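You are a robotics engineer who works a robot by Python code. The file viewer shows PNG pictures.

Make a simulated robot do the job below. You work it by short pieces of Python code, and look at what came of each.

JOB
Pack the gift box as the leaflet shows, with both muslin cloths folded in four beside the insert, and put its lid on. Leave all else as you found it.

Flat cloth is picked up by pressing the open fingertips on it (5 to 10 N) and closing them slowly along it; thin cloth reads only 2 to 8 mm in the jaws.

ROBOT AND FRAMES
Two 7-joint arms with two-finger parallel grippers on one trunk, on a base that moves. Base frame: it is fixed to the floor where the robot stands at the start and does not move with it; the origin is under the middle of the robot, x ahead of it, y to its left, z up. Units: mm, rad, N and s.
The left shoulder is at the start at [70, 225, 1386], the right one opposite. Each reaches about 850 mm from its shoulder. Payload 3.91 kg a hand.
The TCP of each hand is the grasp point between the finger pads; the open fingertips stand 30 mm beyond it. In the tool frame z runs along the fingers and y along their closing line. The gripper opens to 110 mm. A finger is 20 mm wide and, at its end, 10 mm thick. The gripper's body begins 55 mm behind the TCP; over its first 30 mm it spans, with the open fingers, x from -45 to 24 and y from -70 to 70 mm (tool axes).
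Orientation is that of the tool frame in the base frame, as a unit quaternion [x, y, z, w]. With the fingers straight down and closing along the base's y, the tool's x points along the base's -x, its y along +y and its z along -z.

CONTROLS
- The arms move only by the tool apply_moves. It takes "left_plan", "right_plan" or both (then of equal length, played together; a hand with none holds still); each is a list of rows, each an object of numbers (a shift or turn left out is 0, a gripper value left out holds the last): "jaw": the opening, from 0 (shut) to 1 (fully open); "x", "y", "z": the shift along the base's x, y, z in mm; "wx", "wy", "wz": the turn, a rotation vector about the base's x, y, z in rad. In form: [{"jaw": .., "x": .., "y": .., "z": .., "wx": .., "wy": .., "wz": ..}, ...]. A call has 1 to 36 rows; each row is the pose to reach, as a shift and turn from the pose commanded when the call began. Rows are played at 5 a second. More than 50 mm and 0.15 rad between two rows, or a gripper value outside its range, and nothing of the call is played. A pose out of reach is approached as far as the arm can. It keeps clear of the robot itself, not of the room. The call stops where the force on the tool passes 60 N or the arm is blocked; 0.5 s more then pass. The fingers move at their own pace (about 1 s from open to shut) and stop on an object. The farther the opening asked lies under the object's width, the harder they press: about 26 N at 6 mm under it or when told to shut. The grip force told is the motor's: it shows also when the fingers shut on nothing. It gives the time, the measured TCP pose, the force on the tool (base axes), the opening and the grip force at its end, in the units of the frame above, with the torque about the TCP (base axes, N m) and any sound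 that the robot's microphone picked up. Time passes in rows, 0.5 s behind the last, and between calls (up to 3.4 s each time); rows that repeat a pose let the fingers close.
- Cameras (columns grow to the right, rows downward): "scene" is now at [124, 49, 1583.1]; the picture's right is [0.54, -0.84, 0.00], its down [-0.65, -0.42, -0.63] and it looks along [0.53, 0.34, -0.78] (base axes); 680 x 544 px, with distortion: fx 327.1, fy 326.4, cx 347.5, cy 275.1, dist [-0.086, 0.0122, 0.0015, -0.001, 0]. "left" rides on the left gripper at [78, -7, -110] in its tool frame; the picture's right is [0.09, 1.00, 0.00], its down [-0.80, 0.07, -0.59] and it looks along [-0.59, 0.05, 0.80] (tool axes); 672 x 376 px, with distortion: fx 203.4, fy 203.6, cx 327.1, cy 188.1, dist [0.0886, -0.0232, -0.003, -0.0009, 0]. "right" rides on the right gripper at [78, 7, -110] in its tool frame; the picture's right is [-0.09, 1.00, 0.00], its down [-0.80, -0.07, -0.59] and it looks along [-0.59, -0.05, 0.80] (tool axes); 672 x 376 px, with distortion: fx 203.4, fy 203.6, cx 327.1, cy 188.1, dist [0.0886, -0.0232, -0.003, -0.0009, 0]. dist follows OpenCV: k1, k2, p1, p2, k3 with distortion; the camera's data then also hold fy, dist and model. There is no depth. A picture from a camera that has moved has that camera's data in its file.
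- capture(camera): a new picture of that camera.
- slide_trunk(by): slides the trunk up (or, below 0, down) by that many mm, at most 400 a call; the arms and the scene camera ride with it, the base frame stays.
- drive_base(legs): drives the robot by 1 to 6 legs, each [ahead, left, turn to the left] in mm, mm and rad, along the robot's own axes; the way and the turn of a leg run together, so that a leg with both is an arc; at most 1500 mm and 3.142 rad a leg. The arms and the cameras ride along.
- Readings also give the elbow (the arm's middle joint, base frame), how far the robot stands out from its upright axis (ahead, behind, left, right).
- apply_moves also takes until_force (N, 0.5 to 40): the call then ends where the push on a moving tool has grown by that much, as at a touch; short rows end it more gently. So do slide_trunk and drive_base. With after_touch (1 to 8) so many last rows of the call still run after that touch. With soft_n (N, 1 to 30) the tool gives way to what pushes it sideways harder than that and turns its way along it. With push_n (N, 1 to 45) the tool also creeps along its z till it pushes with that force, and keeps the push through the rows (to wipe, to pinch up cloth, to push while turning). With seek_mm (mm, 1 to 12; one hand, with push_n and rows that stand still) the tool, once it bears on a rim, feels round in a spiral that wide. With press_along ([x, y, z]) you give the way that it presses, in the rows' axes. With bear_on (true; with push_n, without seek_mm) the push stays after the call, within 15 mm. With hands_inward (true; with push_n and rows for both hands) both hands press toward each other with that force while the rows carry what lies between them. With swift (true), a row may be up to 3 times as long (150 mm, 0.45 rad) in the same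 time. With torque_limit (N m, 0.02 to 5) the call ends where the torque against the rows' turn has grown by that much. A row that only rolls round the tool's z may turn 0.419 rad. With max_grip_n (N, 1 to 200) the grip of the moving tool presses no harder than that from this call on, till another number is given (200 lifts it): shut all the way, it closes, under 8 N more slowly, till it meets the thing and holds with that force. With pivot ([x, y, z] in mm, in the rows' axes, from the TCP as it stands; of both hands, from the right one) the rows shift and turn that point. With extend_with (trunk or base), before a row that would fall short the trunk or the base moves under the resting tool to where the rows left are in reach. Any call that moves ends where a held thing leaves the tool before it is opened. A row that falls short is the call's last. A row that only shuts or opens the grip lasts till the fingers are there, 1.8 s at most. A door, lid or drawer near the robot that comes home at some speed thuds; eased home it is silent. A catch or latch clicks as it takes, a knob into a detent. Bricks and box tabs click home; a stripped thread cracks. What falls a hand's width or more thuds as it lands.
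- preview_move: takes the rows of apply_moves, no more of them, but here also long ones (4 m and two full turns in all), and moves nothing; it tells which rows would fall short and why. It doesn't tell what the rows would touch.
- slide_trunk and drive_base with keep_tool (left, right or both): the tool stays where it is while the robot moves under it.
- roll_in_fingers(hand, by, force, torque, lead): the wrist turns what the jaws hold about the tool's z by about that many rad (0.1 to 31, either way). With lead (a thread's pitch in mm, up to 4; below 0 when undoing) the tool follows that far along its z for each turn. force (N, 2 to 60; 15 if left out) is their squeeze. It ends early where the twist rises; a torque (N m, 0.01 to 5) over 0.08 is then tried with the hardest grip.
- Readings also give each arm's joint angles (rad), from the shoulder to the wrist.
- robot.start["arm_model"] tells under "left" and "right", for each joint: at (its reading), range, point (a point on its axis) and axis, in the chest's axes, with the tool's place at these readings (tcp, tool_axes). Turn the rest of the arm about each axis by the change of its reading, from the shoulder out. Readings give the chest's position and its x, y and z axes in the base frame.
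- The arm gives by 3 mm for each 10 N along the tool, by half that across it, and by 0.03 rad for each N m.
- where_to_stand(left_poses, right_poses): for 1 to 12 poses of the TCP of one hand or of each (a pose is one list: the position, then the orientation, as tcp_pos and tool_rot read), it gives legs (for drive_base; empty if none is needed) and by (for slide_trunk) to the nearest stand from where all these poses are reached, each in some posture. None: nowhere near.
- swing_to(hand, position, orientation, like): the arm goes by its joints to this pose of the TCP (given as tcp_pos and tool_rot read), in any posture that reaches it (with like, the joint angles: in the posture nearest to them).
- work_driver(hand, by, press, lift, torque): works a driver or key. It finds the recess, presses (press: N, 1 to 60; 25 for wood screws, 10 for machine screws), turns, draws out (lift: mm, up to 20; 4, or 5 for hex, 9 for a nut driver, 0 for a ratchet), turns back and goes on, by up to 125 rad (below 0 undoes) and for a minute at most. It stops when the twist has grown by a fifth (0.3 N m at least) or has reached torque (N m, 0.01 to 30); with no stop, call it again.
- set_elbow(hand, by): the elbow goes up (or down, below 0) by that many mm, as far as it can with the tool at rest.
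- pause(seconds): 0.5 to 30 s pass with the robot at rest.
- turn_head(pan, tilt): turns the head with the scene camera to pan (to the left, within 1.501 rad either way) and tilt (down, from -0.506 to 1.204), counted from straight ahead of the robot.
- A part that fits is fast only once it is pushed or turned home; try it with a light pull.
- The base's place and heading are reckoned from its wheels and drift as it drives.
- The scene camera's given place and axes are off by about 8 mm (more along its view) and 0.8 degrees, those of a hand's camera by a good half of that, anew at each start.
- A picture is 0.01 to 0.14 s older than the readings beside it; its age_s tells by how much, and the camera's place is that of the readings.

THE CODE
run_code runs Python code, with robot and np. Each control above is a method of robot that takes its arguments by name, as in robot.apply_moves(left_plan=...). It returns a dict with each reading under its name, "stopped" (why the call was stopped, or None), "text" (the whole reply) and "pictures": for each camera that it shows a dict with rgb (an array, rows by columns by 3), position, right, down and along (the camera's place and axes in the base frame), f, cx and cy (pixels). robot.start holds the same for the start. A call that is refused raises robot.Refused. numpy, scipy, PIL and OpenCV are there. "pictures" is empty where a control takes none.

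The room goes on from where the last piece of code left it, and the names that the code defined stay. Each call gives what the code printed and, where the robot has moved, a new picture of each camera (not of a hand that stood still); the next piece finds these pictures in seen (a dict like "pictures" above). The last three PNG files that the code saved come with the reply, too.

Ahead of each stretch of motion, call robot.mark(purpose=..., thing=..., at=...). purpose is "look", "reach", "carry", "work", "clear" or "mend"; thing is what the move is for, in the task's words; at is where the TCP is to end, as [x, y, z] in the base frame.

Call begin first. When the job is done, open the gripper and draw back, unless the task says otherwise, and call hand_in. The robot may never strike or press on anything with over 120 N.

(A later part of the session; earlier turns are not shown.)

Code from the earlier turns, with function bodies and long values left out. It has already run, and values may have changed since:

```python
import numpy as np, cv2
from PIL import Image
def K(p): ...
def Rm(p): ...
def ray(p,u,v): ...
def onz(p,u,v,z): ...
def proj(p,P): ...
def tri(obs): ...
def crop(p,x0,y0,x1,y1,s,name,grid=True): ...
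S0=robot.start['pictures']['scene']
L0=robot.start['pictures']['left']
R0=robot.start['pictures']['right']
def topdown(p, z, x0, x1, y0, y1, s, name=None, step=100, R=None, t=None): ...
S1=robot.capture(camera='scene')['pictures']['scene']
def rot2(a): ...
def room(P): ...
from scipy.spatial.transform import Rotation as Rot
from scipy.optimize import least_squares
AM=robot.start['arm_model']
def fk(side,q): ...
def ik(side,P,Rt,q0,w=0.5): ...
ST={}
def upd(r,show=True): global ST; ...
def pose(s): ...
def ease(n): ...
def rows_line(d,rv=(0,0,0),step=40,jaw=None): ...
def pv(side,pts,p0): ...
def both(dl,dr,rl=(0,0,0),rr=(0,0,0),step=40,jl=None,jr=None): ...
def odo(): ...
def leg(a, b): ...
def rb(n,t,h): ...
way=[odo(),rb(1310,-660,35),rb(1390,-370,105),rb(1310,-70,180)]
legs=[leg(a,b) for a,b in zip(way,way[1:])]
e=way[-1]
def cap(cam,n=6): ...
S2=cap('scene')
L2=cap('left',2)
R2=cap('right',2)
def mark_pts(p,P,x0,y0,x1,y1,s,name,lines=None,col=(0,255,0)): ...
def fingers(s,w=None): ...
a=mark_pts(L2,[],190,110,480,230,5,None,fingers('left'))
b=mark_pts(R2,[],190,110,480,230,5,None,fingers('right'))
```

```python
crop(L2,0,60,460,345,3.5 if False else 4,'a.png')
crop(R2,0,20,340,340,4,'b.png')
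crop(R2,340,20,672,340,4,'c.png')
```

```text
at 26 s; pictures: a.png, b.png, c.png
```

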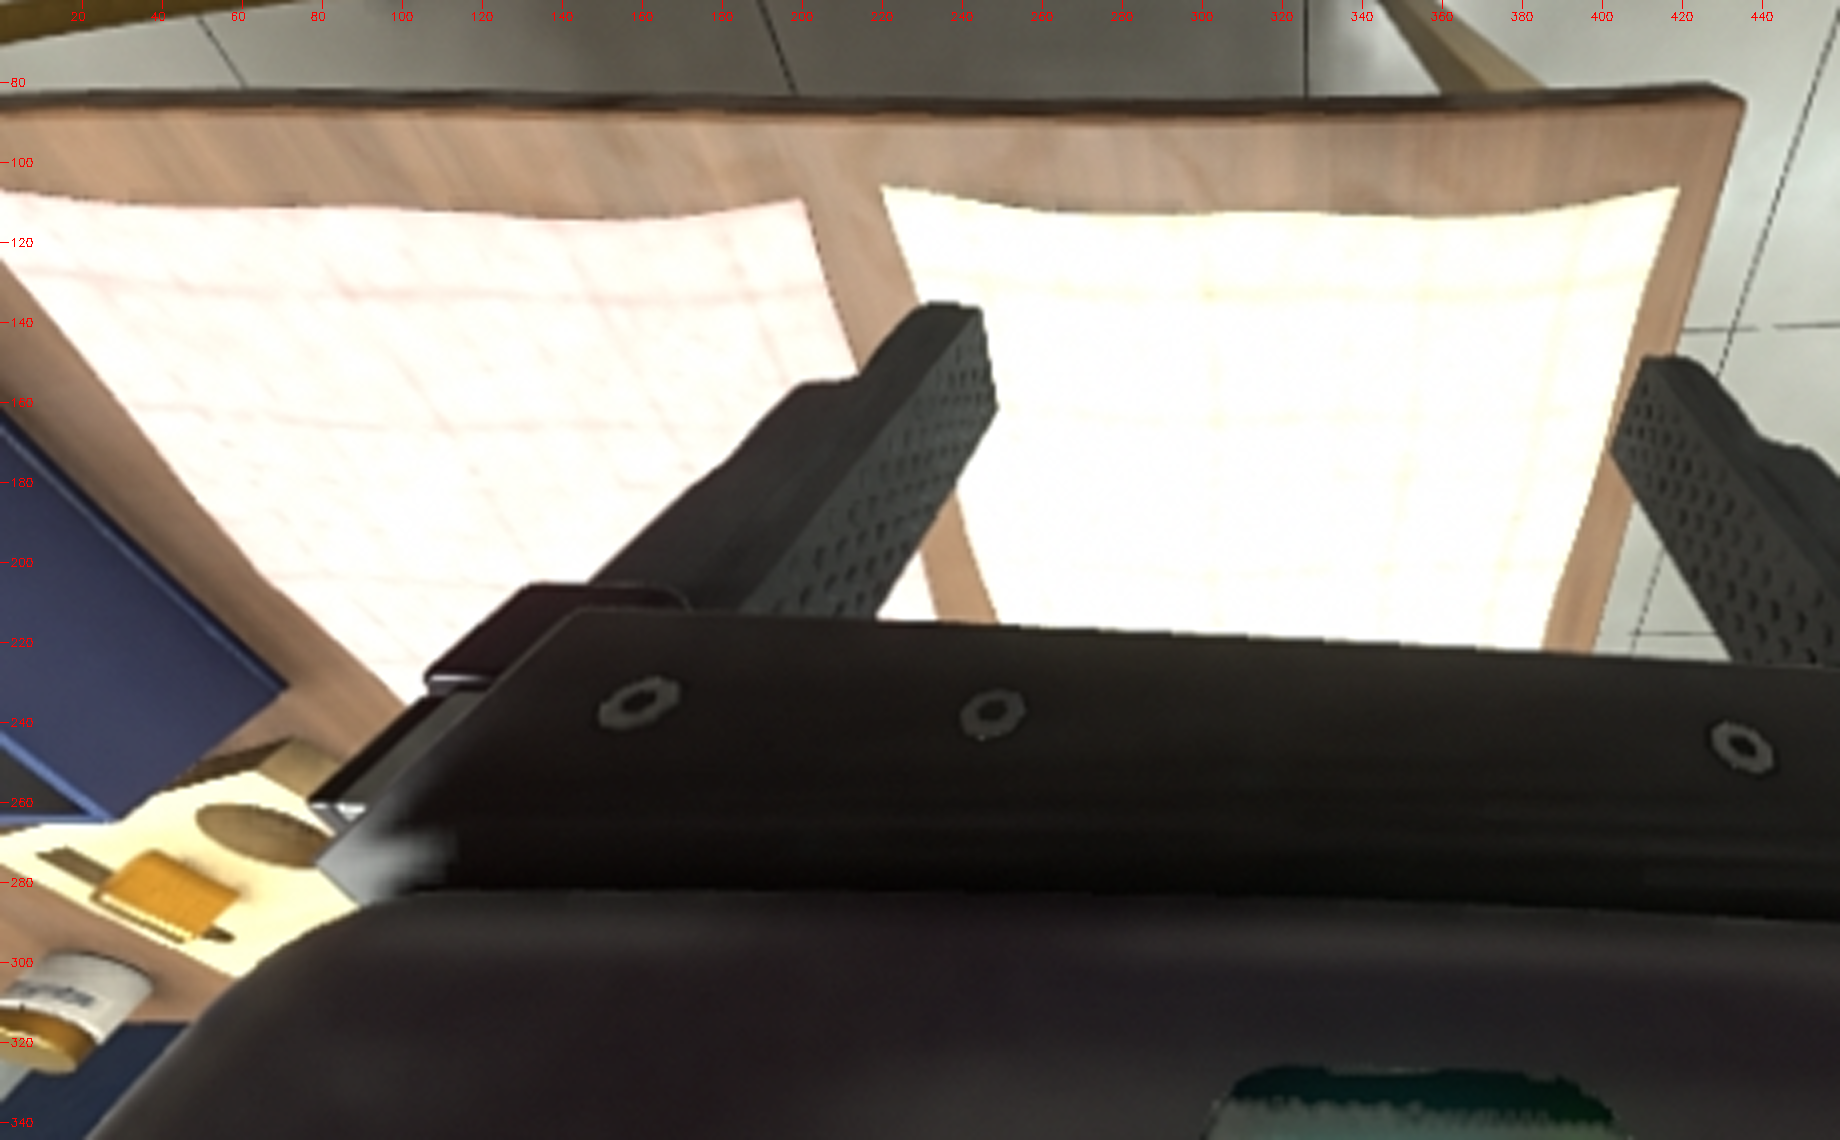

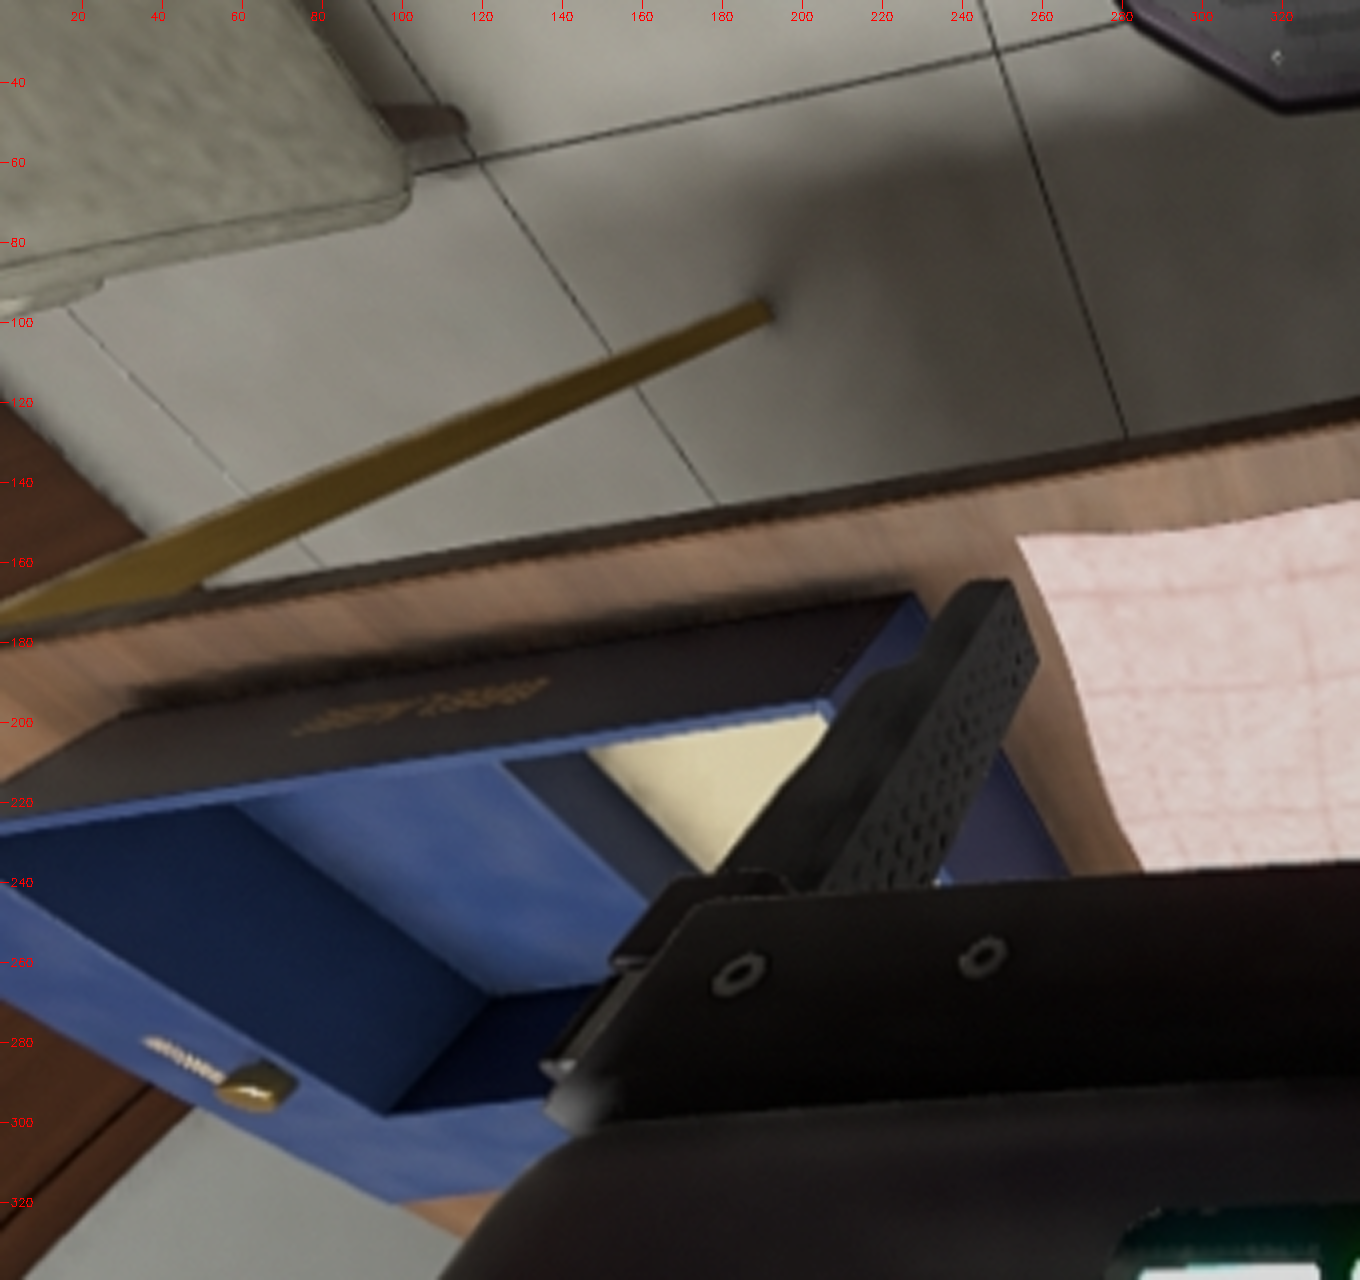

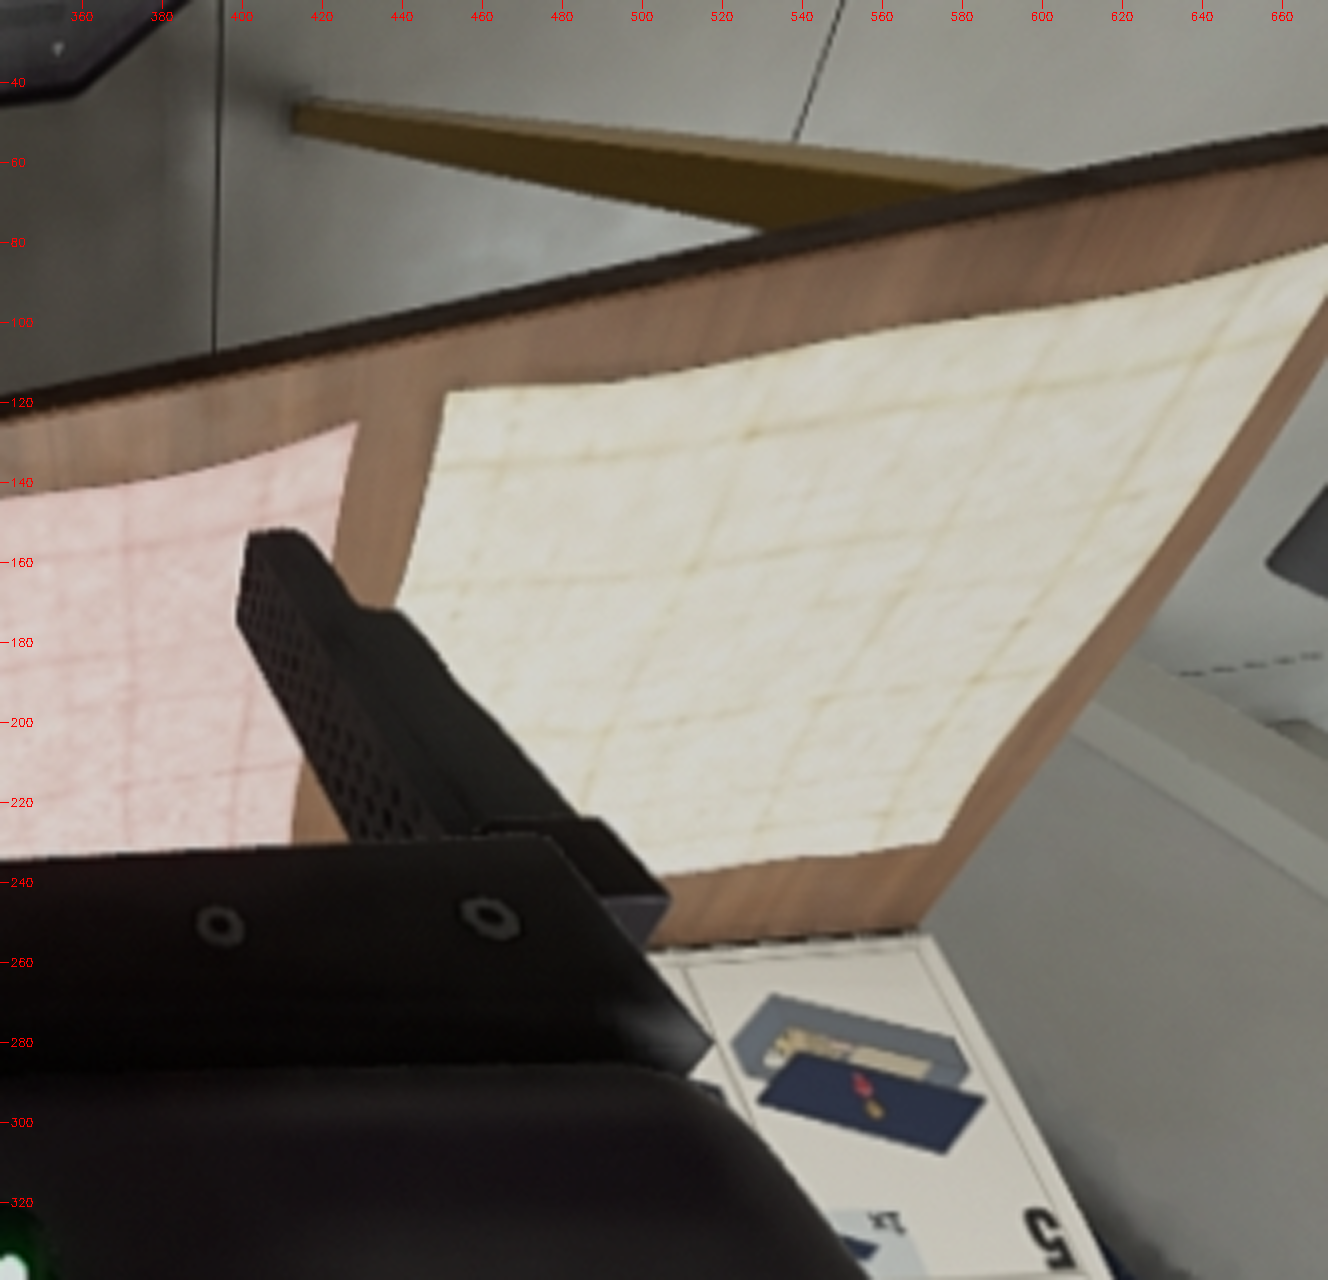

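```python
VIEWS={'S0':(S0,'scene','A'),'S1':(S1,'scene','A'),'L0':(L0,'left','A'),'R0':(R0,'right','A'),'S2':(S2,'scene','B'),'L2':(L2,'left','B'),'R2':(R2,'right','B')}
OBS={
'L2':{'creamNL':(419.3,106.0),'creamNR':(219.5,105.8),'pinkNL':(200.5,109.3),'tabNL':(436,85),'boxFLb':(71.8,231),'boxFLt':(28.3,265),'insNL':(62,251.8)},
'R2':{'pinkNR':(253.5,153.5),'boxNLb':(227.8,167.8),'boxNLt':(204.5,194.3),'boxNRb':(30,198),'lidFR':(97.5,320.3),'pinkNL':(429,125),'creamNR':(451,117.5),'creamFL':(575,230),'leafBL':(572,253)},
'S2':{'creamNL':(166.3,476.3),'creamNR':(287.5,470),'creamFR':(292.5,362),'creamFL':(194.3,366.8),'pinkNL':(300,466.7),'pinkFL':(302.5,359.5),'pinkFR':(399,353),'tabNL':(157.5,488.5),
 'boxFLb':(417.7,364.3),'boxFLt':(422.3,349.3),'boxFRt':(548.3,338.5),'boxNRt':(593.9,413.7),'boxNLt':(446.5,435.3),'boxNRb':(577.5,425.5),
 'insFL':(395.3,305.9),'insFR':(449.5,287.3),'insNR':(481.5,324.9),'insNL':(423.7,348.5),'hbig':(429.3,331.3),'hgreen':(414.3,310.7),'hyel':(430.3,302.9),'hv1':(444.3,295.7),'hv2':(451.9,304.9),
 'lidFL':(516.7,298.3),'lidFR':(573.3,292.1),'lidNR':(648.9,389.5),'tabFR':(560.1,267.1),'gold':(490.3,276.5),'yel':(368.7,311.5),'vialA':(368.5,334.3),'leafBL':(192.3,345)},
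'S0':{'boxFRt':(241.9,221.1),'boxFRb':(246.7,235.9),'boxFLt':(345.7,236.7),'boxFLb':(345.9,252.5),'boxNLt':(359.7,197.5),'boxNRt':(266.9,185.1),
 'insFR':(268.5,301.3),'insFL':(338.3,297.5),'insNL':(335.9,255.5),'insNR':(272.9,258.5),'hbig':(321.9,266.1),'hgreen':(322.3,287.1),'hyel':(301.3,290.1),'hv1':(281.5,293.3),'hv2':(282.3,282.3),
 'gold':(220.7,288.5),'yel':(371.1,287.9),'vialA':(380.3,266.7),'lidFR':(154.5,263.7),'tabFR':(121.3,296.5),'pinkFR':(355.5,263.9),'pinkNR':(372.9,212.7),'card':(381.5,346.1),
 'creamNR':(452.6,226.3),'creamNL':(528,238.8),'pinkNL':(444.7,225.2),'tabNL':(530.5,235.6)},
'S1':{'creamNL':(132.8,282.8),'creamNR':(60.5,338.3),'pinkNL':(53,345.3),'pinkFR':(3.3,484),'tabNL':(132.8,278.5),'yel':(49.3,479.5),'card':(126.3,499.3)},
'L0':{'insFR':(319.2,158.2),'insFL':(232.5,207.2),'hv1':(309.5,178.5),'hv2':(321.8,193.8),'hyel':(286.8,195.2),'lidFL':(450.5,157.8),'lidFR':(615.2,114.2),'card':(119.5,169.5),'gold':(411.5,137.2)},
'R0':{'card':(447.3,152.8),'pinkFR':(542.8,246.5),'boxFLb':(569.5,252.8),'boxFLt':(612,291),'boxNLt':(585.3,341),'boxNLb':(554.5,305),'insNL':(602,247),'hgreen':(633.3,185.3),'hbig':(636.5,219),'yel':(518.5,236)}}
def grp(n):
    if n.startswith(('cream','pink')): return 'cloth'
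    if n.startswith('tab') or (n.startswith('box') and n.endswith('b')): return 'table'
    if n.startswith('box'): return 'rim'
    if n.startswith(('ins','h')): return 'ins'
    if n.startswith('lid'): return 'lid'
    if n.startswith('floor'): return 'floor'
    return None
PL2,RL2=pose('left');PR2,RR2=pose('right')
TOOLV={'left':(L2,PL2,RL2),'right':(R2,PR2,RR2)}
FING={'left':[(245,136.5),(248.7,161.3),(409.8,149.3),(401.8,172.5)],'right':[(252,164.5),(259.3,184.5),(401.5,152.5),(398.5,175)]}
SCREW={'left':[(159,235),(247.7,237.9),(435,246.3),(512,252)],'right':[(184,263),(245,258.7),(394.3,251),(462,249)]}
KNOWN=[('S2',PL2+RL2.apply([10,-59,30]),(232.9,463.1),1.2),('S2',PR2+RR2.apply([10,59,30]),(333.7,467.5),1.2)]
def corr(p,m):
    q=dict(p);R=Rm(p);u,_,vt=np.linalg.svd(R);R=u@vt
    q['position']=np.array(p['position'])+R@m[:3];R=R@Rot.from_rotvec(m[3:]).as_matrix()
    q['right'],q['down'],q['along']=R.T;return q
def pj(p,P):
    c=(np.atleast_2d(P)-p['position'])@Rm(p);a=c[:,0]/c[:,2];b=c[:,1]/c[:,2];r2=a*a+b*b;d=p['dist'];k=1+d[0]*r2+d[1]*r2*r2
    return np.stack([p['f']*(a*k+2*d[2]*a*b+d[3]*(r2+2*a*a))+p['cx'],p['fy']*(b*k+d[2]*(r2+2*b*b)+2*d[3]*a*b)+p['cy']],1)
def drift(P,d,c=np.array([800,300.])):
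    P=np.array(P,float).copy();P[...,:2]=(P[...,:2]-c)@rot2(d[2]).T+c+d[:2];return P
ZFIX=None
def BA(ref='B',verbose=True):
    names=sorted({n for v in OBS.values() for n in v});locs=sorted({v[2] for k,v in VIEWS.items() if k in OBS}-{ref});G=['cloth','table','rim','ins','lid']
    X0=[]
    for n in names:
        v=[k for k in OBS if n in OBS[k]][0];X0.append(onz(VIEWS[v][0],*OBS[v][n],0 if grp(n)=='floor' else 880))
    x0=np.r_[np.zeros(18),np.zeros(3*len(locs)),[860,860,940,880,870],[10,55,30],[24,50,-68,24,21,-68],np.ravel(X0)]
    def un(x):
        M=dict(zip(['scene','left','right'],x[:18].reshape(3,6)*[1,1,1,.001,.001,.001]));i=18
        D={l:x[i+3*j:i+3*j+3]*[1,1,.001] for j,l in enumerate(locs)};D[ref]=np.zeros(3);i+=3*len(locs)
        Z=dict(zip(G,x[i:i+5]));Z['floor']=0;i+=5
        return M,D,Z,x[i:i+3],x[i+3:i+9],dict(zip(names,x[i+9:].reshape(-1,3)))
    def f(x,rep=False):
        M,D,Z,F,SC,X=un(x);res=[]
        for v,o in OBS.items():
            p,c,l=VIEWS[v];e=pj(corr(p,M[c]),drift(np.array([X[n] for n in o]),D[l]))-np.array(list(o.values()))
            if rep: print(v,'rms',np.sqrt((e**2).mean()).round(2),{n:ee.round(1).tolist() for n,ee in zip(o,e) if np.abs(ee).max()>1})
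            res.append(e.ravel()/0.5)
        for s in('left','right'):
            p,P,R=TOOLV[s];q=corr(p,M[s])
            e=pj(q,P+R.apply([[F[0],-F[1],F[2]],[-F[0],-F[1],F[2]],[F[0],F[1],F[2]],[-F[0],F[1],F[2]]]))-FING[s]
            e2=pj(q,P+R.apply([[SC[0],-SC[1],SC[2]],[SC[3],-SC[4],SC[5]],[SC[3],SC[4],SC[5]],[SC[0],SC[1],SC[2]]]))-SCREW[s]
            if rep: print(s,'fing',e.ravel(),'screw',e2.ravel())
            res+= [e.ravel()/0.7,e2.ravel()/1.0]
        for v,P,uv,sg in KNOWN:
            e=pj(corr(VIEWS[v][0],M[VIEWS[v][1]]),P)[0]-uv;res.append(e/sg)
            if rep: print('known',v,e)
        res.append((F-[10,55,30])/[1,.3,1]);res.append([(Z['cloth']-Z['table']-1.5)/1.0])
        if ZFIX: res.append([(Z['table']-ZFIX)/0.5])
        res.append([(X[n][2]-Z[grp(n)])/0.5 if grp(n) else (X[n][2]-900)/300 for n in names])
        res.append(M['scene']/[6,6,12,.012,.012,.012]);res+= [M[s]/[4,4,8,.007,.007,.007] for s in('left','right')]
        return np.concatenate([np.ravel(r) for r in res])
    s=least_squares(f,x0,loss='soft_l1',f_scale=2,x_scale='jac')
    if verbose: f(s.x,True)
    return un(s.x)
M,D,Z,F,SC,X=BA()
for k in M: print(k,M[k][:3],np.degrees(M[k][3:]))
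print(D,Z,F,SC)
```

```text
L2 rms 0.19 {}
R2 rms 0.26 {}
S2 rms 0.26 {}
S0 rms 0.4 {'creamNL': [-1.5, -0.1]}
S1 rms 0.36 {}
L0 rms 0.13 {}
R0 rms 0.25 {}
left fing [-0.29 -0.28  0.29  0.24  0.45 -0.04 -0.13 -0.15] screw [ 0.06  0.02  0.03 -0.35 -0.12  0.5  -0.29 -0.11]
right fing [ 0.25 -0.2   0.11 -0.02  0.39  0.26  0.2  -0.45] screw [-0.73  0.39 -0.21  0.09 -0.08 -0.22 -0.23 -0.22]
known S2 [-1.72  0.73]
known S2 [1.07 1.13]
scene [ 3.27 -4.1  -9.71] [ 1.2  -0.08 -0.38]
left [-2.19  1.92 17.24] [0.1  0.63 0.52]
right [ 1.28 -5.61  3.35] [ 0.39 -0.18 -0.2 ]
{'A': array([ 24.54, -28.09,   0.02]), 'B': array([0., 0., 0.])} {'cloth': np.float64(858.1742529328138), 'table': np.float64(857.7956282364721), 'rim': np.float64(926.1831611326834), 'ins': np.float64(876.6060591087612), 'lid': np.float64(868.5811983593366), 'floor': 0} [ 9.17 54.84 29.71] [ 23.55  44.16 -63.44  23.32  24.34 -63.17]
at 26 s; pictures: none, as the robot has not moved
```

```python
def C(p,cam): return corr(p,M[cam])
d=X['boxNLt']-X['boxNRt']+X['boxFLt']-X['boxFRt'];WA=np.arctan2(d[1],d[0])-np.pi/2
print('WA',WA,np.degrees(WA)%360,'heading',np.degrees(odo()[2])%360)
W0=X['tabNL'][:2].copy();RW=rot2(WA)
def w(P): P=np.array(P,float);return np.r_[RW.T@(P[:2]-W0),P[2:]]
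def b(P): P=np.array(P,float);return np.r_[RW@P[:2]+W0,P[2:]]
np.set_printoptions(precision=1,suppress=True)
for n in X: print(n,w(X[n]))
print('robot',w(odo()[:2]),'L',w(pose('left')[0]),'R',w(pose('right')[0]))
def td(p,z,x0,x1,y0,y1,s,name=None,step=50): return topdown(p,z,x0,x1,y0,y1,s,name,step,RW,W0)
S2c=C(S2,'scene')
td(S2c,858,-50,560,-1200,50,1.3,'a.png');
```

```text
WA -2.8159828340078894 198.65606843005926 heading 192.6963238217996
boxFLb [ 234.1 -586.5  858. ]
boxFLt [ 234.5 -586.7  926.3]
boxFRb [ 232.6 -921.8  857.8]
boxFRt [ 233.5 -919.8  925.9]
boxNLb [  34.  -587.2  858.1]
boxNLt [  33.  -587.9  926.5]
boxNRb [  33.9 -921.9  858. ]
boxNRt [  34.  -921.1  926.1]
card [ 524.2 -424.7  858.6]
creamFL [276.1 -19.5 858. ]
creamFR [ 271.5 -269.6  858.2]
creamNL [ 22.2 -13.4 858.3]
creamNR [  18.2 -263.4  858.2]
gold [ 482.1 -872.5  902.8]
hbig [ 319.5 -637.   876.5]
hgreen [ 393.7 -614.   876.6]
hv1 [ 440.6 -716.8  876.7]
hv2 [ 403.9 -728.   876.7]
hyel [ 417.4 -667.4  876.6]
insFL [ 417.  -563.2  876.4]
insFR [ 472.7 -742.8  876.6]
insNL [ 267.4 -608.5  876.7]
insNR [ 324.6 -788.5  876.7]
leafBL [343.1   1.2 859.9]
lidFL [ 413.3 -940.7  868.8]
lidFR [  421.4 -1142.5   868.4]
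lidNR [   86.8 -1155.9   868.6]
pinkFL [ 276.6 -295.1  858.2]
pinkFR [ 271.1 -546.   858.3]
pinkNL [  22.8 -288.8  857.9]
pinkNR [  18.  -539.1  858.1]
tabFR [  548.5 -1176.8   857.6]
tabNL [  0.    0.  857.6]
vialA [ 306.1 -468.   905.3]
yel [ 383.9 -479.   901.1]
robot [-311.5 -351. ] L [  13.7 -130.4 1033.1] R [ -18.6 -420.  1030.6]
at 26 s; pictures: a.png
```

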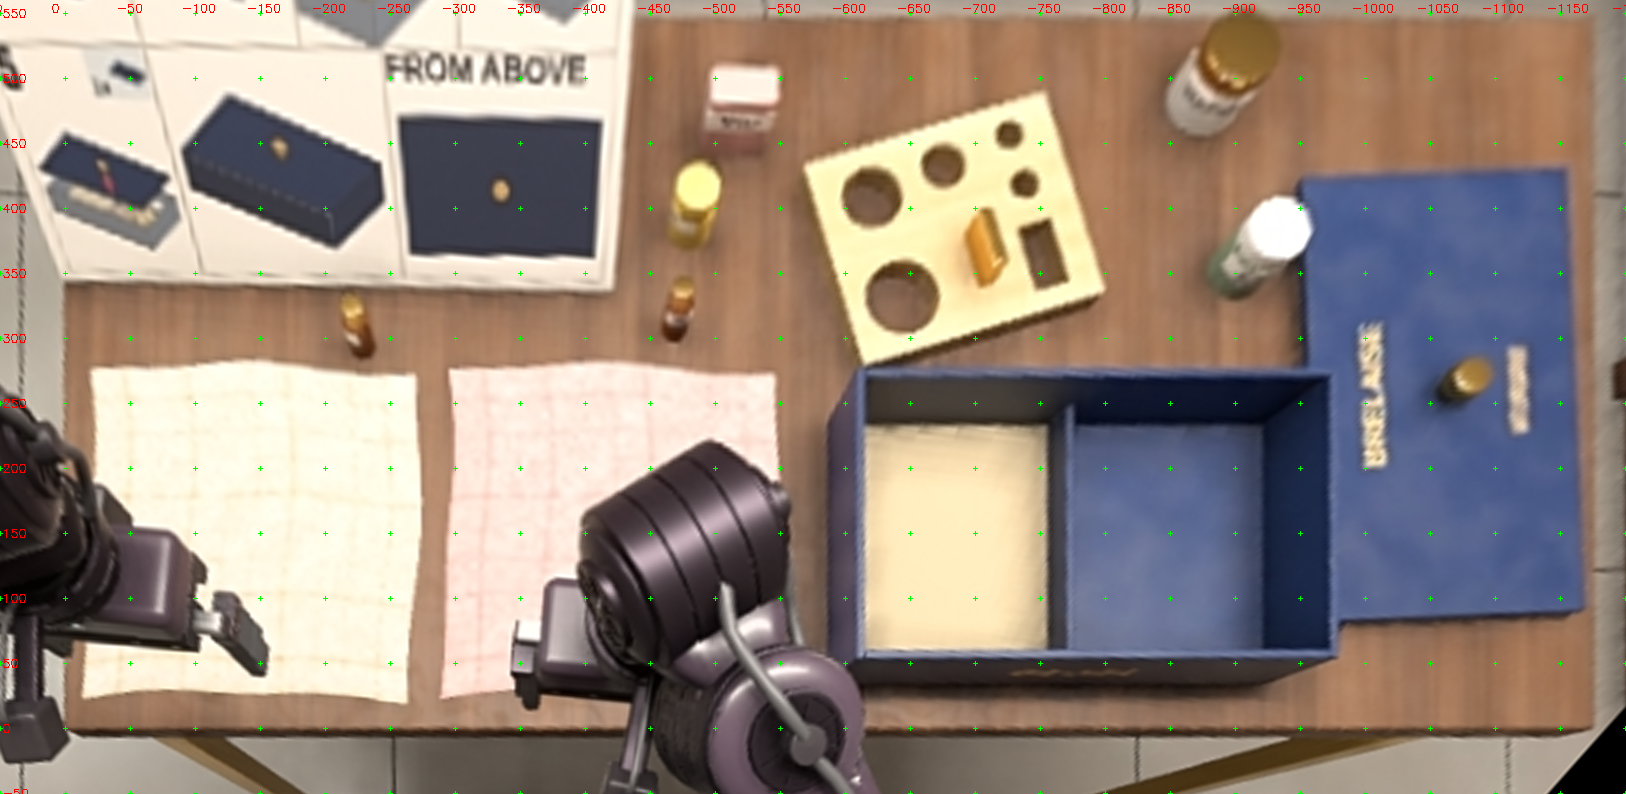

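```python
from scipy.spatial.transform import Slerp
from scipy.interpolate import PchipInterpolator
ZT=857.8
def ori(yaw=0,tilt=0,tdir=180):
    # yaw: deg ccw from default; tilt: wrist leans by deg toward direction tdir (deg in W)
    a=np.radians(tdir);ax=np.array([-np.sin(a),np.cos(a),0])
    return Rot.from_rotvec([0,0,WA])*Rot.from_rotvec(ax*np.radians(tilt))*Rot.from_rotvec([0,0,np.radians(yaw)])*Rot.from_quat([0,1,0,0])
def tipw(s):
    P,R=pose(s);return w(P+R.apply([0,0,30]))
def yaww(s):
    R=pose(s)[1];y=R.apply([0,1,0]);return (np.degrees(np.arctan2(y[1],y[0])-WA)-90+180)%360-180
def tcp_of(tip,R): return b(tip)-R.apply([0,0,30])
JAW={'left':110.,'right':110.}
def dense(s,wps,start=None,N=400):
    # wps: list of (tip W, Rot or None, jaw mm or None); smooth path through them
    P0,R0_=start if start else pose(s)
    T=[P0+R0_.apply([0,0,30])];Rs=[R0_];J=[JAW[s]]
    for wp in wps:
        wp=tuple(wp)+(None,)*(3-len(wp))
        T.append(b(wp[0]));Rs.append(wp[1] if wp[1] is not None else Rs[-1]);J.append(wp[2] if wp[2] is not None else J[-1])
    T=np.array(T);seg=[max(np.linalg.norm(T[i+1]-T[i]),300*(Rs[i+1]*Rs[i].inv()).magnitude(),1e-3) for i in range(len(T)-1)]
    return T,Rs,np.array(J),np.array(seg),P0,R0_
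def plan(step=40,rstep=0.12,hold=0,start=None,**hands):
    Dn={s:dense(s,wps,(start or {}).get(s)) for s,wps in hands.items()}
    ns={len(d[3]) for d in Dn.values()}
    if len(ns)==1: sg=np.max([d[3] for d in Dn.values()],0);U={s:np.r_[0,np.cumsum(sg)]/sg.sum() for s in Dn}
    else: U={s:np.r_[0,np.cumsum(d[3])]/d[3].sum() for s,d in Dn.items()}
    def ev(s,u):
        T,Rs,J,_,P0,R0_=Dn[s];R=Slerp(U[s],Rot.concatenate(Rs))(np.clip(u,0,1))
        return PchipInterpolator(U[s],T)(u)-R.apply([0,0,30]),R,np.interp(u,U[s],J)
    uu=np.linspace(0,1,600);cost=np.zeros(599)
    for s in Dn:
        P,R,J=ev(s,uu);cost=np.maximum(cost,np.maximum(np.linalg.norm(np.diff(P,axis=0),axis=1)/step,(R[1:]*R[:-1].inv()).magnitude()/rstep))
    cc=np.r_[0,np.cumsum(cost+1e-9)];n=int(np.ceil(cc[-1]))+1;u=np.interp(ease(n)*cc[-1],cc,uu);u=np.r_[u,[1.]*hold]
    out={}
    for s in Dn:
        P,R,J=ev(s,u);d=P-Dn[s][4];rv=(R*Dn[s][5].inv()).as_rotvec();chg=np.ptp(Dn[s][2])>0
        out[s+'_plan']=[dict(x=float(a[0]),y=float(a[1]),z=float(a[2]),wx=float(c[0]),wy=float(c[1]),wz=float(c[2]),**({'jaw':float(np.clip(j/110,0,1))} if chg else {})) for a,c,j in zip(d,rv,J)]
    return out
def pvw(pl): return robot.preview_move(**pl)['text']
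def state():
    for s in('left','right'):
        F=np.array(ST[s+'_contact_force']);z=pose(s)[1].apply([0,0,1])
        print(' ',s,'tip',tipw(s),'yaw %.2f tilt %.1f'%(yaww(s),np.degrees(np.arccos(min(1,-z[2])))),'F',np.r_[RW.T@F[:2],F[2]],'w',ST[s+'_width'],'g',ST[s+'_grasp_force'],'q',ST[s+'_joint angles'])
def info(r):
    upd(r,False);known=('time','left_','right_','trunk travel','robot x','stands out','chest','head pan')
    print('t',r.get('time'),'stopped:',r.get('stopped'),[l for l in r['text'].split('\n') if not l.startswith(known)]);state();return r
def go(pl,check=True,**kw):
    if check:
        t=pvw(pl)
        if 'every row is in reach' not in t: raise RuntimeError(t)
    r=robot.apply_moves(**pl,**kw)
    for s in('left','right'):
        for row in pl.get(s+'_plan',[]):
            if 'jaw' in row: JAW[s]=row['jaw']*110
    return info(r)
def mk(purpose,thing,tip): robot.mark(purpose=purpose,thing=thing,at=[float(v) for v in b(tip)+[0,0,30]])
def longrows(s,wps):
    P0,R0_=pose(s);out=[]
    for tip,R in wps:
        d=tcp_of(tip,R)-P0;c=(R*R0_.inv()).as_rotvec();out.append(dict(x=float(d[0]),y=float(d[1]),z=float(d[2]),wx=float(c[0]),wy=float(c[1]),wz=float(c[2])))
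    return out
state()
for yl,yr in((-47,-242),(-322,-518)):
  for th in(30,45,60):
    def path(y): return [([262,y,920],ori()),([262,y,860],ori()),([200,y,950],ori(0,th*.3)),([140,y,965],ori(0,th*.6)),([70,y,930],ori(0,th*.9)),([25,y,872],ori(0,th))]
    print(yl,th,pvw(dict(left_plan=longrows('left',path(yl)),right_plan=longrows('right',path(yr)))))
```

```text
left tip [  13.6 -130.5 1003.1] yaw -5.91 tilt 0.3 F [-0.4  0.9  0.1] w 109.9 g 0.1 q [-0.958, 2.199, 0.454, 2.381, -0.902, -0.15, 2.756]
  right tip [ -18.7 -420.1 1000.6] yaw -5.68 tilt 0.1 F [ 0.8 -0.5 -0.3] w 110.1 g 0.0 q [-0.136, 0.18, -0.717, 2.225, 0.105, -2.007, 0.639]
-47 30 left hand would fall short: row 1, 2, 3 (row 1: joint 1, 2 at its end (1 is at the shoulder); short by 69.0 mm and 0.035 rad; another posture of the arm reaches the last pose; with extend_with the robot looks for a place from which the rows are in reach)
right hand would fall short: row 1, 2, 3, 4 (row 1: the arm would meet the robot's body; short by 181.0 mm and 0.052 rad; another posture of the arm reaches the last pose; with extend_with the robot looks for a place from which the rows are in reach)
-47 45 left hand would fall short: row 1, 2, 3 (row 1: joint 1, 2 at its end (1 is at the shoulder); short by 69.0 mm and 0.035 rad; another posture of the arm reaches the last pose; with extend_with the robot looks for a place from which the rows are in reach)
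right hand would fall short: row 1, 2, 3, 4 (row 1: the arm would meet the robot's body; short by 181.0 mm and 0.052 rad; another posture of the arm reaches the last pose; with extend_with the robot looks for a place from which the rows are in reach)
-47 60 left hand would fall short: row 1, 2, 3, 5 (row 1: joint 1, 2 at its end (1 is at the shoulder); short by 69.0 mm and 0.035 rad; another posture of the arm reaches the last pose; with extend_with the robot looks for a place from which the rows are in reach)
right hand would fall short: row 1, 2, 3 (row 1: the arm would meet the robot's body; short by 181.0 mm and 0.052 rad; another posture of the arm reaches the last pose; with extend_with the robot looks for a place from which the rows are in reach)
-322 30 left hand would fall short: row 1, 2, 3, 4, 5, 6 (row 1: joint 1, 2 at its end (1 is at the shoulder); short by 214.0 mm and 0.07 rad; another posture of the arm reaches the last pose; with extend_with the robot looks for a place from which the rows are in reach)
right hand would fall short: row 1 (row 1: the arm would meet the robot's body; short by 228.0 mm and 0.07 rad; another posture of the arm reaches the last pose; with extend_with the robot looks for a place from which the rows are in reach)
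-322 45 left hand would fall short: row 1, 2, 3, 4, 5, 6 (row 1: joint 1, 2 at its end (1 is at the shoulder); short by 214.0 mm and 0.07 rad; another posture of the arm reaches the last pose; with extend_with the robot looks for a place from which the rows are in reach)
right hand would fall short: row 1 (row 1: the arm would meet the robot's body; short by 228.0 mm and 0.07 rad; another posture of the arm reaches the last pose; with extend_with the robot looks for a place from which the rows are in reach)
-322 60 left hand would fall short: row 1, 2, 3, 4, 5, 6 (row 1: joint 1, 2 at its end (1 is at the shoulder); short by 214.0 mm and 0.07 rad; another posture of the arm reaches the last pose; with extend_with the robot looks for a place from which the rows are in reach)
right hand would fall short: row 1 (row 1: the arm would meet the robot's body; short by 228.0 mm and 0.07 rad; another posture of the arm reaches the last pose; with extend_with the robot looks for a place from which the rows are in reach)
at 26 s; pictures: scene
```

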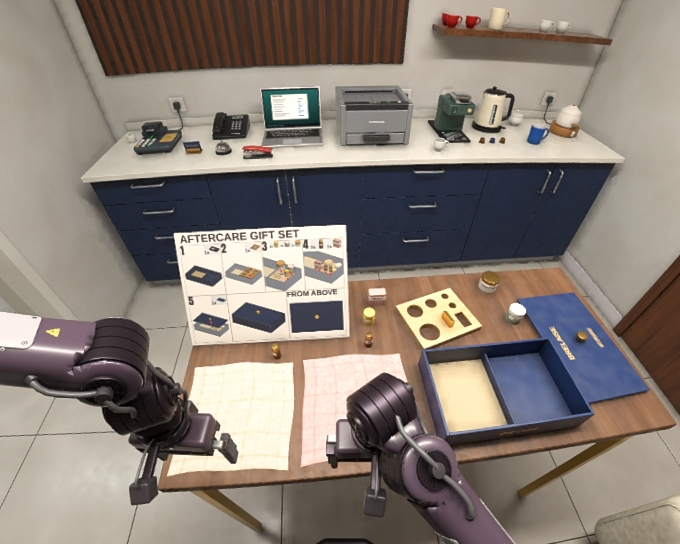

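```python
np.set_printoptions(precision=2,suppress=True,linewidth=160)
def chest(stand=None):
    # stand: (xw,yw,heading deg in W,chest z)
    if stand is None: return np.array(ST['chest position']),np.array(ST['chest axes']).T
    R=Rot.from_rotvec([0,0,WA+np.radians(stand[2])]).as_matrix()
    return b([stand[0],stand[1],stand[3]])+R@[4,2,0],R
def tgt(tip,R,stand=None):
    c,Rc=chest(stand);return Rc.T@(tcp_of(tip,R)-c),Rc.T@R.as_matrix()
RG=np.array(AM['left']['range'])
def ik_sw(side,P,Rt,sw,q0):
    sg=1 if side=='left' else -1
    def f(q):
        p,R,pts=fk(side,q);S=pts[1];u=pts[5]-S;u/=np.linalg.norm(u);dn=np.array([0,0,-1.]);dn-=u*(dn@u);dn/=np.linalg.norm(dn);o=np.cross(u,dn)*sg
        e=pts[3]-S;a=np.arctan2(e@o,e@dn)
        return np.r_[p-P,300*Rot.from_matrix(R@Rt.T).as_rotvec(),100*((a-sw+np.pi)%(2*np.pi)-np.pi)]
    s=least_squares(f,np.clip(q0,RG[:,0]+.01,RG[:,1]-.01),bounds=(RG[:,0],RG[:,1]),max_nfev=60);return s.x,np.linalg.norm(s.fun)
def scan(side,tip,R,stand=None,sws=(0,20,40,60,80,100)):
    P,Rt=tgt(tip,R,stand);print(side,tip)
    for sw in sws:
        best=None
        for q0 in([.3,.3,-.4,1.5,0,-1.5,.3],[.6,1,-1,1.5,-1,-.6,1.7]):
            q,e=ik_sw(side,P,Rt,np.radians(sw),np.array(q0))
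            if best is None or e<best[1]-.1:best=(q,e)
        print('   ',sw,best[0],'ERR %.0f'%best[1] if best[1]>1 else '',fk(side,best[0])[2][3].round())
st=(-340,-280,0,1384)
scan('left',[262,-47,860],ori(),st);scan('left',[262,-322,860],ori(),st);scan('left',[140,-47,965],ori(0,25),st);scan('left',[25,-47,872],ori(0,45),st);scan('left',[25,-322,872],ori(0,45),st)
scan('left',[80,-47,860],ori(),st)
```

```text
left [262, -47, 860]
    0 [ 0.56  0.01  0.02  0.89  0.   -1.45 -0.02]  [ 243.  225. -242.]
    20 [ 0.65  0.13 -0.06  0.75 -0.73 -1.35  0.68]  [ 264.  260. -222.]
    40 [ 0.77  0.2  -0.26  0.6  -0.98 -1.18  1.  ]  [ 286.  277. -196.]
    60 [ 0.87  0.24 -0.49  0.5  -1.1  -0.98  1.19]  [ 303.  283. -173.]
    80 [ 0.96  0.25 -0.74  0.43 -1.16 -0.77  1.33]  [ 316.  282. -154.]
    100 [ 1.04  0.24 -1.    0.38 -1.19 -0.54  1.46]  [ 326.  277. -139.]
left [262, -322, 860]
    0 [ 0.98 -0.39 -0.25  0.12  0.   -1.14  0.46] ERR 6 [ 305.  102. -137.]
    20 [ 0.98 -0.39 -0.25  0.12 -0.   -1.14  0.46] ERR 6 [ 305.  102. -137.]
    40 [ 0.98 -0.39 -0.25  0.12 -0.   -1.14  0.46] ERR 6 [ 305.  102. -137.]
    60 [ 0.98 -0.39 -0.25  0.12 -0.   -1.14  0.46] ERR 6 [ 305.  102. -137.]
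    80 [ 0.98 -0.39 -0.25  0.12 -0.   -1.14  0.46] ERR 6 [ 305.  102. -137.]
    100 [ 0.98 -0.39 -0.25  0.12 -0.   -1.14  0.46] ERR 6 [ 305.  102. -137.]
left [140, -47, 965]
    0 [-0.18 -0.01  0.09  2.02 -0.26 -1.41  0.18]  [  33.  221. -298.]
    20 [-0.01  0.27  0.07  1.93 -1.27 -1.28  1.31]  [  83.  304. -288.]
    40 [ 0.08  0.55 -0.16  1.92 -1.3  -1.11  1.64]  [ 106.  377. -253.]
    60 [ 0.25  0.81 -0.47  1.94 -1.2  -0.93  1.87]  [ 136.  434. -200.]
    80 [ 0.61  1.02 -0.96  1.96 -1.06 -0.77  2.07]  [ 174.  469. -131.]
    100 [ 1.22  1.07 -1.7   1.98 -0.88 -0.63  2.27]  [217. 476. -55.]
left [25, -47, 872]
    0 [-0.78 -0.05  0.06  2.04 -0.07 -0.47 -0.02]  [-130.  208. -227.]
    20 [-0.77  0.27 -0.13  2.04  0.14 -0.48  0.21]  [-121.  300. -221.]
    40 [-0.69  0.58 -0.35  2.03  0.34 -0.51  0.44]  [ -81.  382. -206.]
    60 [-0.5   0.87 -0.67  2.02  0.53 -0.58  0.67]  [ -17.  443. -185.]
    80 [-0.06  1.07 -1.22  2.01  0.7  -0.67  0.89]  [  63.  477. -158.]
    100 [ 0.6   1.09 -2.01  1.99  0.85 -0.79  1.13]  [ 148.  479. -131.]
left [25, -322, 872]
    0 [-0.04  0.11 -1.31  1.57  1.21 -0.74  0.15]  [  59.  235. -299.]
    20 [ 0.2   0.17 -1.6   1.54  1.31 -0.96  0.35]  [ 127.  253. -292.]
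    40 [ 0.45  0.17 -1.89  1.54  1.34 -1.19  0.59]  [ 192.  255. -270.]
    60 [ 0.71  0.16 -2.14  1.59  1.09 -1.4   1.06]  [ 254.  254. -231.]
    80 [ 0.94  0.08 -2.02  1.63 -0.91 -1.44  2.93]  [ 304.  228. -183.]
    100 [ 1.04  0.04 -2.14  1.63 -0.86 -1.35  3.  ] ERR 23 [ 320.  217. -160.]
left [80, -47, 860]
    0 [-0.1  -0.01  0.03  1.72 -0.   -1.61 -0.02]  [  56.  221. -300.]
    20 [ 0.11  0.19 -0.41  1.54  1.47 -1.79 -1.07] ERR 16 [ 118.  270. -291.]
    40 [ 0.2   0.47 -0.3   1.49 -1.47 -1.06  1.71] ERR 18 [ 138.  353. -260.]
    60 [ 0.38  0.64 -0.62  1.51 -1.47 -0.83  1.94] ERR 3 [ 173.  393. -222.]
    80 [ 0.63  0.79 -1.04  1.55 -1.32 -0.6   2.08]  [ 207.  423. -172.]
    100 [ 1.    0.84 -1.58  1.6  -1.13 -0.37  2.24]  [ 247.  433. -113.]
at 26 s; pictures: none, as the robot has not moved
```

```python
for st in [(-330,-144,0,1384),(-360,-144,0,1300)]:
    print('STAND',st)
    for tip,R in [([262,-47,930],ori()),([262,-47,860],ori()),([140,-60,965],ori(0,25)),([25,-60,872],ori(0,50)),([80,-47,860],ori()),([80,-47,860],ori(-90))]:
        scan('left',tip,R,st,(0,45,65,85))
```

```text
STAND (-330, -144, 0, 1384)
left [262, -47, 930]
    0 [ 0.55 -0.13 -0.2   1.09  0.   -1.65  0.24]  [ 238.  180. -242.]
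    45 [ 0.91  0.03 -0.43  0.64 -1.38 -1.21  1.62]  [ 314.  222. -169.]
    65 [ 1.01  0.08 -0.73  0.6  -1.41 -0.92  1.77]  [ 328.  232. -146.]
    85 [ 1.12  0.11 -1.08  0.61 -1.41 -0.59  1.91]  [ 340.  237. -122.]
left [262, -47, 860]
    0 [ 0.57 -0.13 -0.2   0.86  0.   -1.44  0.24]  [ 243.  179. -238.]
    45 [ 0.83  0.01 -0.48  0.54 -0.98 -1.13  1.26]  [ 301.  217. -187.]
    65 [ 0.93  0.02 -0.67  0.44 -1.08 -0.95  1.42]  [ 316.  215. -166.]
    85 [ 1.    0.01 -0.87  0.37 -1.13 -0.77  1.54]  [ 326.  209. -149.]
left [140, -60, 965]
    0 [ 0.08 -0.02 -0.67  1.82  1.47 -1.34 -0.82]  [ 106.  203. -296.]
    45 [ 0.46  0.42 -0.75  1.82 -1.47 -1.24  2.25] ERR 1 [ 204.  333. -241.]
    65 [ 0.75  0.55 -1.1   1.83 -1.4  -1.04  2.48]  [ 253.  363. -187.]
    85 [ 1.08  0.59 -1.51  1.86 -1.26 -0.85  2.66]  [ 296.  373. -119.]
left [25, -60, 872]
    0 [-0.36  0.41 -0.99  1.86  0.94 -0.49  0.19]  [ -22.  327. -267.]
    45 [ 0.35  0.56 -1.86  1.79  1.35 -0.9   0.59]  [ 153.  366. -248.]
    65 [ 0.65  0.47 -2.23  1.77  1.47 -1.1   0.77] ERR 1 [ 222.  345. -224.]
    85 [ 0.89  0.33 -2.54  1.76  1.47 -1.31  1.05] ERR 4 [ 280.  308. -192.]
left [80, -47, 860]
    0 [-0.06  0.02 -0.36  1.67 -0.   -1.61  0.36]  [  68.  221. -300.]
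    45 [ 0.45  0.37 -0.79  1.45 -1.47 -1.    2.14] ERR 14 [ 204.  317. -249.]
    65 [ 0.67  0.45 -1.09  1.47 -1.45 -0.77  2.34]  [ 246.  336. -211.]
    85 [ 0.94  0.5  -1.49  1.51 -1.28 -0.53  2.48]  [ 287.  348. -158.]
left [80, -47, 860]
    0 [-0.06  0.02 -0.36  1.67 -0.   -1.61 -1.21]  [  68.  221. -300.]
    45 [ 0.45  0.37 -0.79  1.45 -1.47 -1.    0.57] ERR 14 [ 204.  317. -249.]
    65 [ 0.67  0.45 -1.09  1.47 -1.45 -0.77  0.77]  [ 246.  336. -211.]
    85 [ 0.94  0.5  -1.49  1.51 -1.28 -0.53  0.91]  [ 287.  348. -158.]
STAND (-360, -144, 0, 1300)
left [262, -47, 930]
    0 [ 0.7  -0.15 -0.17  1.09 -0.   -1.8   0.23]  [ 272.  174. -213.]
    45 [ 1.1  -0.06 -0.17  0.45 -1.47 -1.44  1.59] ERR 5 [ 342.  201. -116.]
    65 [ 1.18 -0.04 -0.37  0.37 -1.47 -1.24  1.64] ERR 8 [350. 204. -96.]
    85 [ 1.24 -0.03 -0.55  0.3  -1.47 -1.06  1.67] ERR 9 [355. 201. -79.]
left [262, -47, 860]
    0 [ 0.67 -0.14 -0.17  0.93  0.   -1.62  0.22]  [ 267.  176. -218.]
    45 [ 0.98 -0.02 -0.33  0.5  -1.19 -1.28  1.38]  [ 326.  210. -149.]
    65 [ 1.07 -0.01 -0.52  0.41 -1.26 -1.1   1.49]  [ 337.  210. -128.]
    85 [ 1.14 -0.01 -0.71  0.34 -1.29 -0.91  1.58]  [ 345.  206. -111.]
left [140, -60, 965]
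    0 [ 0.13 -0.07 -0.22  1.97 -0.85 -1.74  1.03]  [ 124.  197. -293.]
    45 [ 0.62  0.39 -1.15  1.88  1.47 -1.9  -0.3 ] ERR 5 [ 240.  319. -224.]
    65 [ 1.02  0.6  -1.18  1.87 -1.47 -0.81  2.61] ERR 29 [ 290.  375. -127.]
    85 [ 1.25  0.57 -1.41  1.88 -1.47 -0.67  2.78] ERR 6 [316. 368. -78.]
left [25, -60, 872]
    0 [-0.38  0.35 -0.91  2.1   1.01 -0.64 -0.09]  [ -27.  311. -271.]
    45 [ 0.36  0.6  -1.7   2.04  1.47 -0.98  0.25]  [ 154.  376. -241.]
    65 [ 0.67  0.62 -2.02  2.04  1.47 -1.13  0.51] ERR 11 [ 218.  381. -204.]
    85 [ 1.1   0.51 -2.    2.1  -1.06 -1.55  3.  ] ERR 7 [ 304.  351. -129.]
left [80, -47, 860]
    0 [ 0.06 -0.02 -0.33  1.78 -0.   -1.84  0.33]  [ 103.  209. -297.]
    45 [ 0.39  0.27 -0.95  1.65  1.39 -2.01 -0.47] ERR 31 [ 189.  287. -265.]
    65 [ 0.97  0.53 -1.29  1.6  -1.47 -0.51  2.52] ERR 32 [ 290.  358. -146.]
    85 [ 1.1   0.51 -1.43  1.59 -1.47 -0.41  2.6 ] ERR 4 [ 309.  352. -119.]
left [80, -47, 860]
    0 [ 0.06 -0.02 -0.33  1.78 -0.   -1.84 -1.24]  [ 103.  209. -297.]
    45 [ 0.39  0.27 -0.95  1.65  1.39 -2.01 -2.04] ERR 31 [ 189.  287. -265.]
    65 [ 0.97  0.53 -1.29  1.6  -1.47 -0.51  0.95] ERR 32 [ 290.  358. -146.]
    85 [ 1.1   0.51 -1.43  1.6  -1.47 -0.41  1.03] ERR 4 [ 309.  352. -119.]
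at 26 s; pictures: none, as the robot has not moved
```

```python
XW={n:w(X[n]) for n in X}
def patch(p,cw,z,half,s,frame):
    return topdown_raw(p,z,cw[0]-half,cw[0]+half,cw[1]-half,cw[1]+half,s,*frame)
def topdown_raw(p,z,x0,x1,y0,y1,s,R,t):
    xs=x1-np.arange(int(round((x1-x0)*s))+1)/s;ys=y1-np.arange(int(round((y1-y0)*s))+1)/s
    Xg,Yg=np.meshgrid(xs,ys,indexing='ij');P=np.stack([Xg.ravel(),Yg.ravel(),np.full(Xg.size,z)],1);P[:,:2]=P[:,:2]@R.T+t
    uv=pj(p,P);c=(P-p['position'])@Rm(p);uv[(c[:,2]<1)|((c[:,0]**2+c[:,1]**2)>3.5*c[:,2]**2)]=-10
    return cv2.remap(p['rgb'],uv[:,0].reshape(Xg.shape).astype('f4'),uv[:,1].reshape(Xg.shape).astype('f4'),cv2.INTER_CUBIC)
def match(pa,fa,pb,fb,P,half=16,rng=22,s=2):
    A=patch(pa,P,P[2],half,s,fa);B=patch(pb,P,P[2],half+rng,s,fb)
    m=cv2.matchTemplate(B,A,cv2.TM_CCOEFF_NORMED);i,j=np.unravel_index(m.argmax(),m.shape)
    if i in(0,m.shape[0]-1) or j in(0,m.shape[1]-1): return np.zeros(2),0
    di=.5*(m[i-1,j]-m[i+1,j])/(m[i-1,j]-2*m[i,j]+m[i+1,j]);dj=.5*(m[i,j-1]-m[i,j+1])/(m[i,j-1]-2*m[i,j]+m[i,j+1])
    return np.array([rng-(i+di)/s,rng-(j+dj)/s]),float(m.max())
REF=(S2c,(RW.copy(),W0.copy()))
def register(pc,names,apply=True,thr=0.85,ref=None):
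    global WA,RW,W0
    ref=ref or REF;A=[];B=[];N=[]
    for n in names:
        d,sc=match(ref[0],ref[1],pc,(RW,W0),XW[n])
        if sc>thr: A.append(XW[n][:2]);B.append(XW[n][:2]+d);N.append(n)
    A=np.array(A);B=np.array(B);c=A.mean(0)
    s=least_squares(lambda x:((A-c)@rot2(x[2]/500).T+c+x[:2]-B).ravel(),np.zeros(3),loss='soft_l1',f_scale=0.7);x=s.x
    print('shift',x[:2],'deg',np.degrees(x[2]/500).round(2),{n:e.round(1).tolist() for n,e in zip(N,s.fun.reshape(-1,2))})
    if apply:
        a=x[2]/500;W0=W0+RW@(c+x[:2]-rot2(a)@c);WA=WA+a;RW=rot2(WA)
def drive_to(xw,yw,hd=0):
    l=leg(odo(),np.r_[b([xw,yw]),WA+np.radians(hd)]);r=info(robot.drive_base(legs=[l]));print('robot',w(odo()[:2]),np.degrees(odo()[2]-WA));return r
mk("reach","cream muslin cloth",[-20,-190,1000])
drive_to(-315,-144)
S3=cap('scene',4);S3c=C(S3,'scene')
register(S3c,['creamNL','creamNR','creamFL','creamFR','pinkNL','pinkNR','pinkFL','pinkFR','hbig','hgreen','hyel','hv1','hv2','insFL','insFR','tabNL','lidFL','lidFR'])
```

```text
t 28.1 stopped: None []
  left tip [  -8.88  107.91 1002.2 ] yaw -0.35 tilt 0.4 F [ 0.28 -0.41  0.5 ] w 109.9 g 0.1 q [-0.958, 2.197, 0.452, 2.381, -0.902, -0.152, 2.754]
  right tip [ -14.13 -183.36 1000.2 ] yaw -0.13 tilt 0.3 F [-0.19  0.7   0.1 ] w 110.1 g 0.0 q [-0.134, 0.18, -0.719, 2.224, 0.105, -2.007, 0.641]
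robot [-308.93 -140.69] -0.28746243646451375
shift [3.43 1.58] deg 0.1 {'creamNL': [0.4, -0.9], 'creamFL': [0.4, 0.5], 'creamFR': [-0.5, 0.3], 'pinkFL': [-0.6, 0.4], 'pinkFR': [0.4, 0.2], 'hbig': [-0.4, -4.1], 'hyel': [0.1, 0.1], 'hv1': [-0.1, 0.0], 'hv2': [-0.1, -0.2], 'insFL': [0.2, -0.2], 'insFR': [-0.1, 0.0], 'lidFR': [0.2, 0.4]}
at 28 s; pictures: scene, right, left
```

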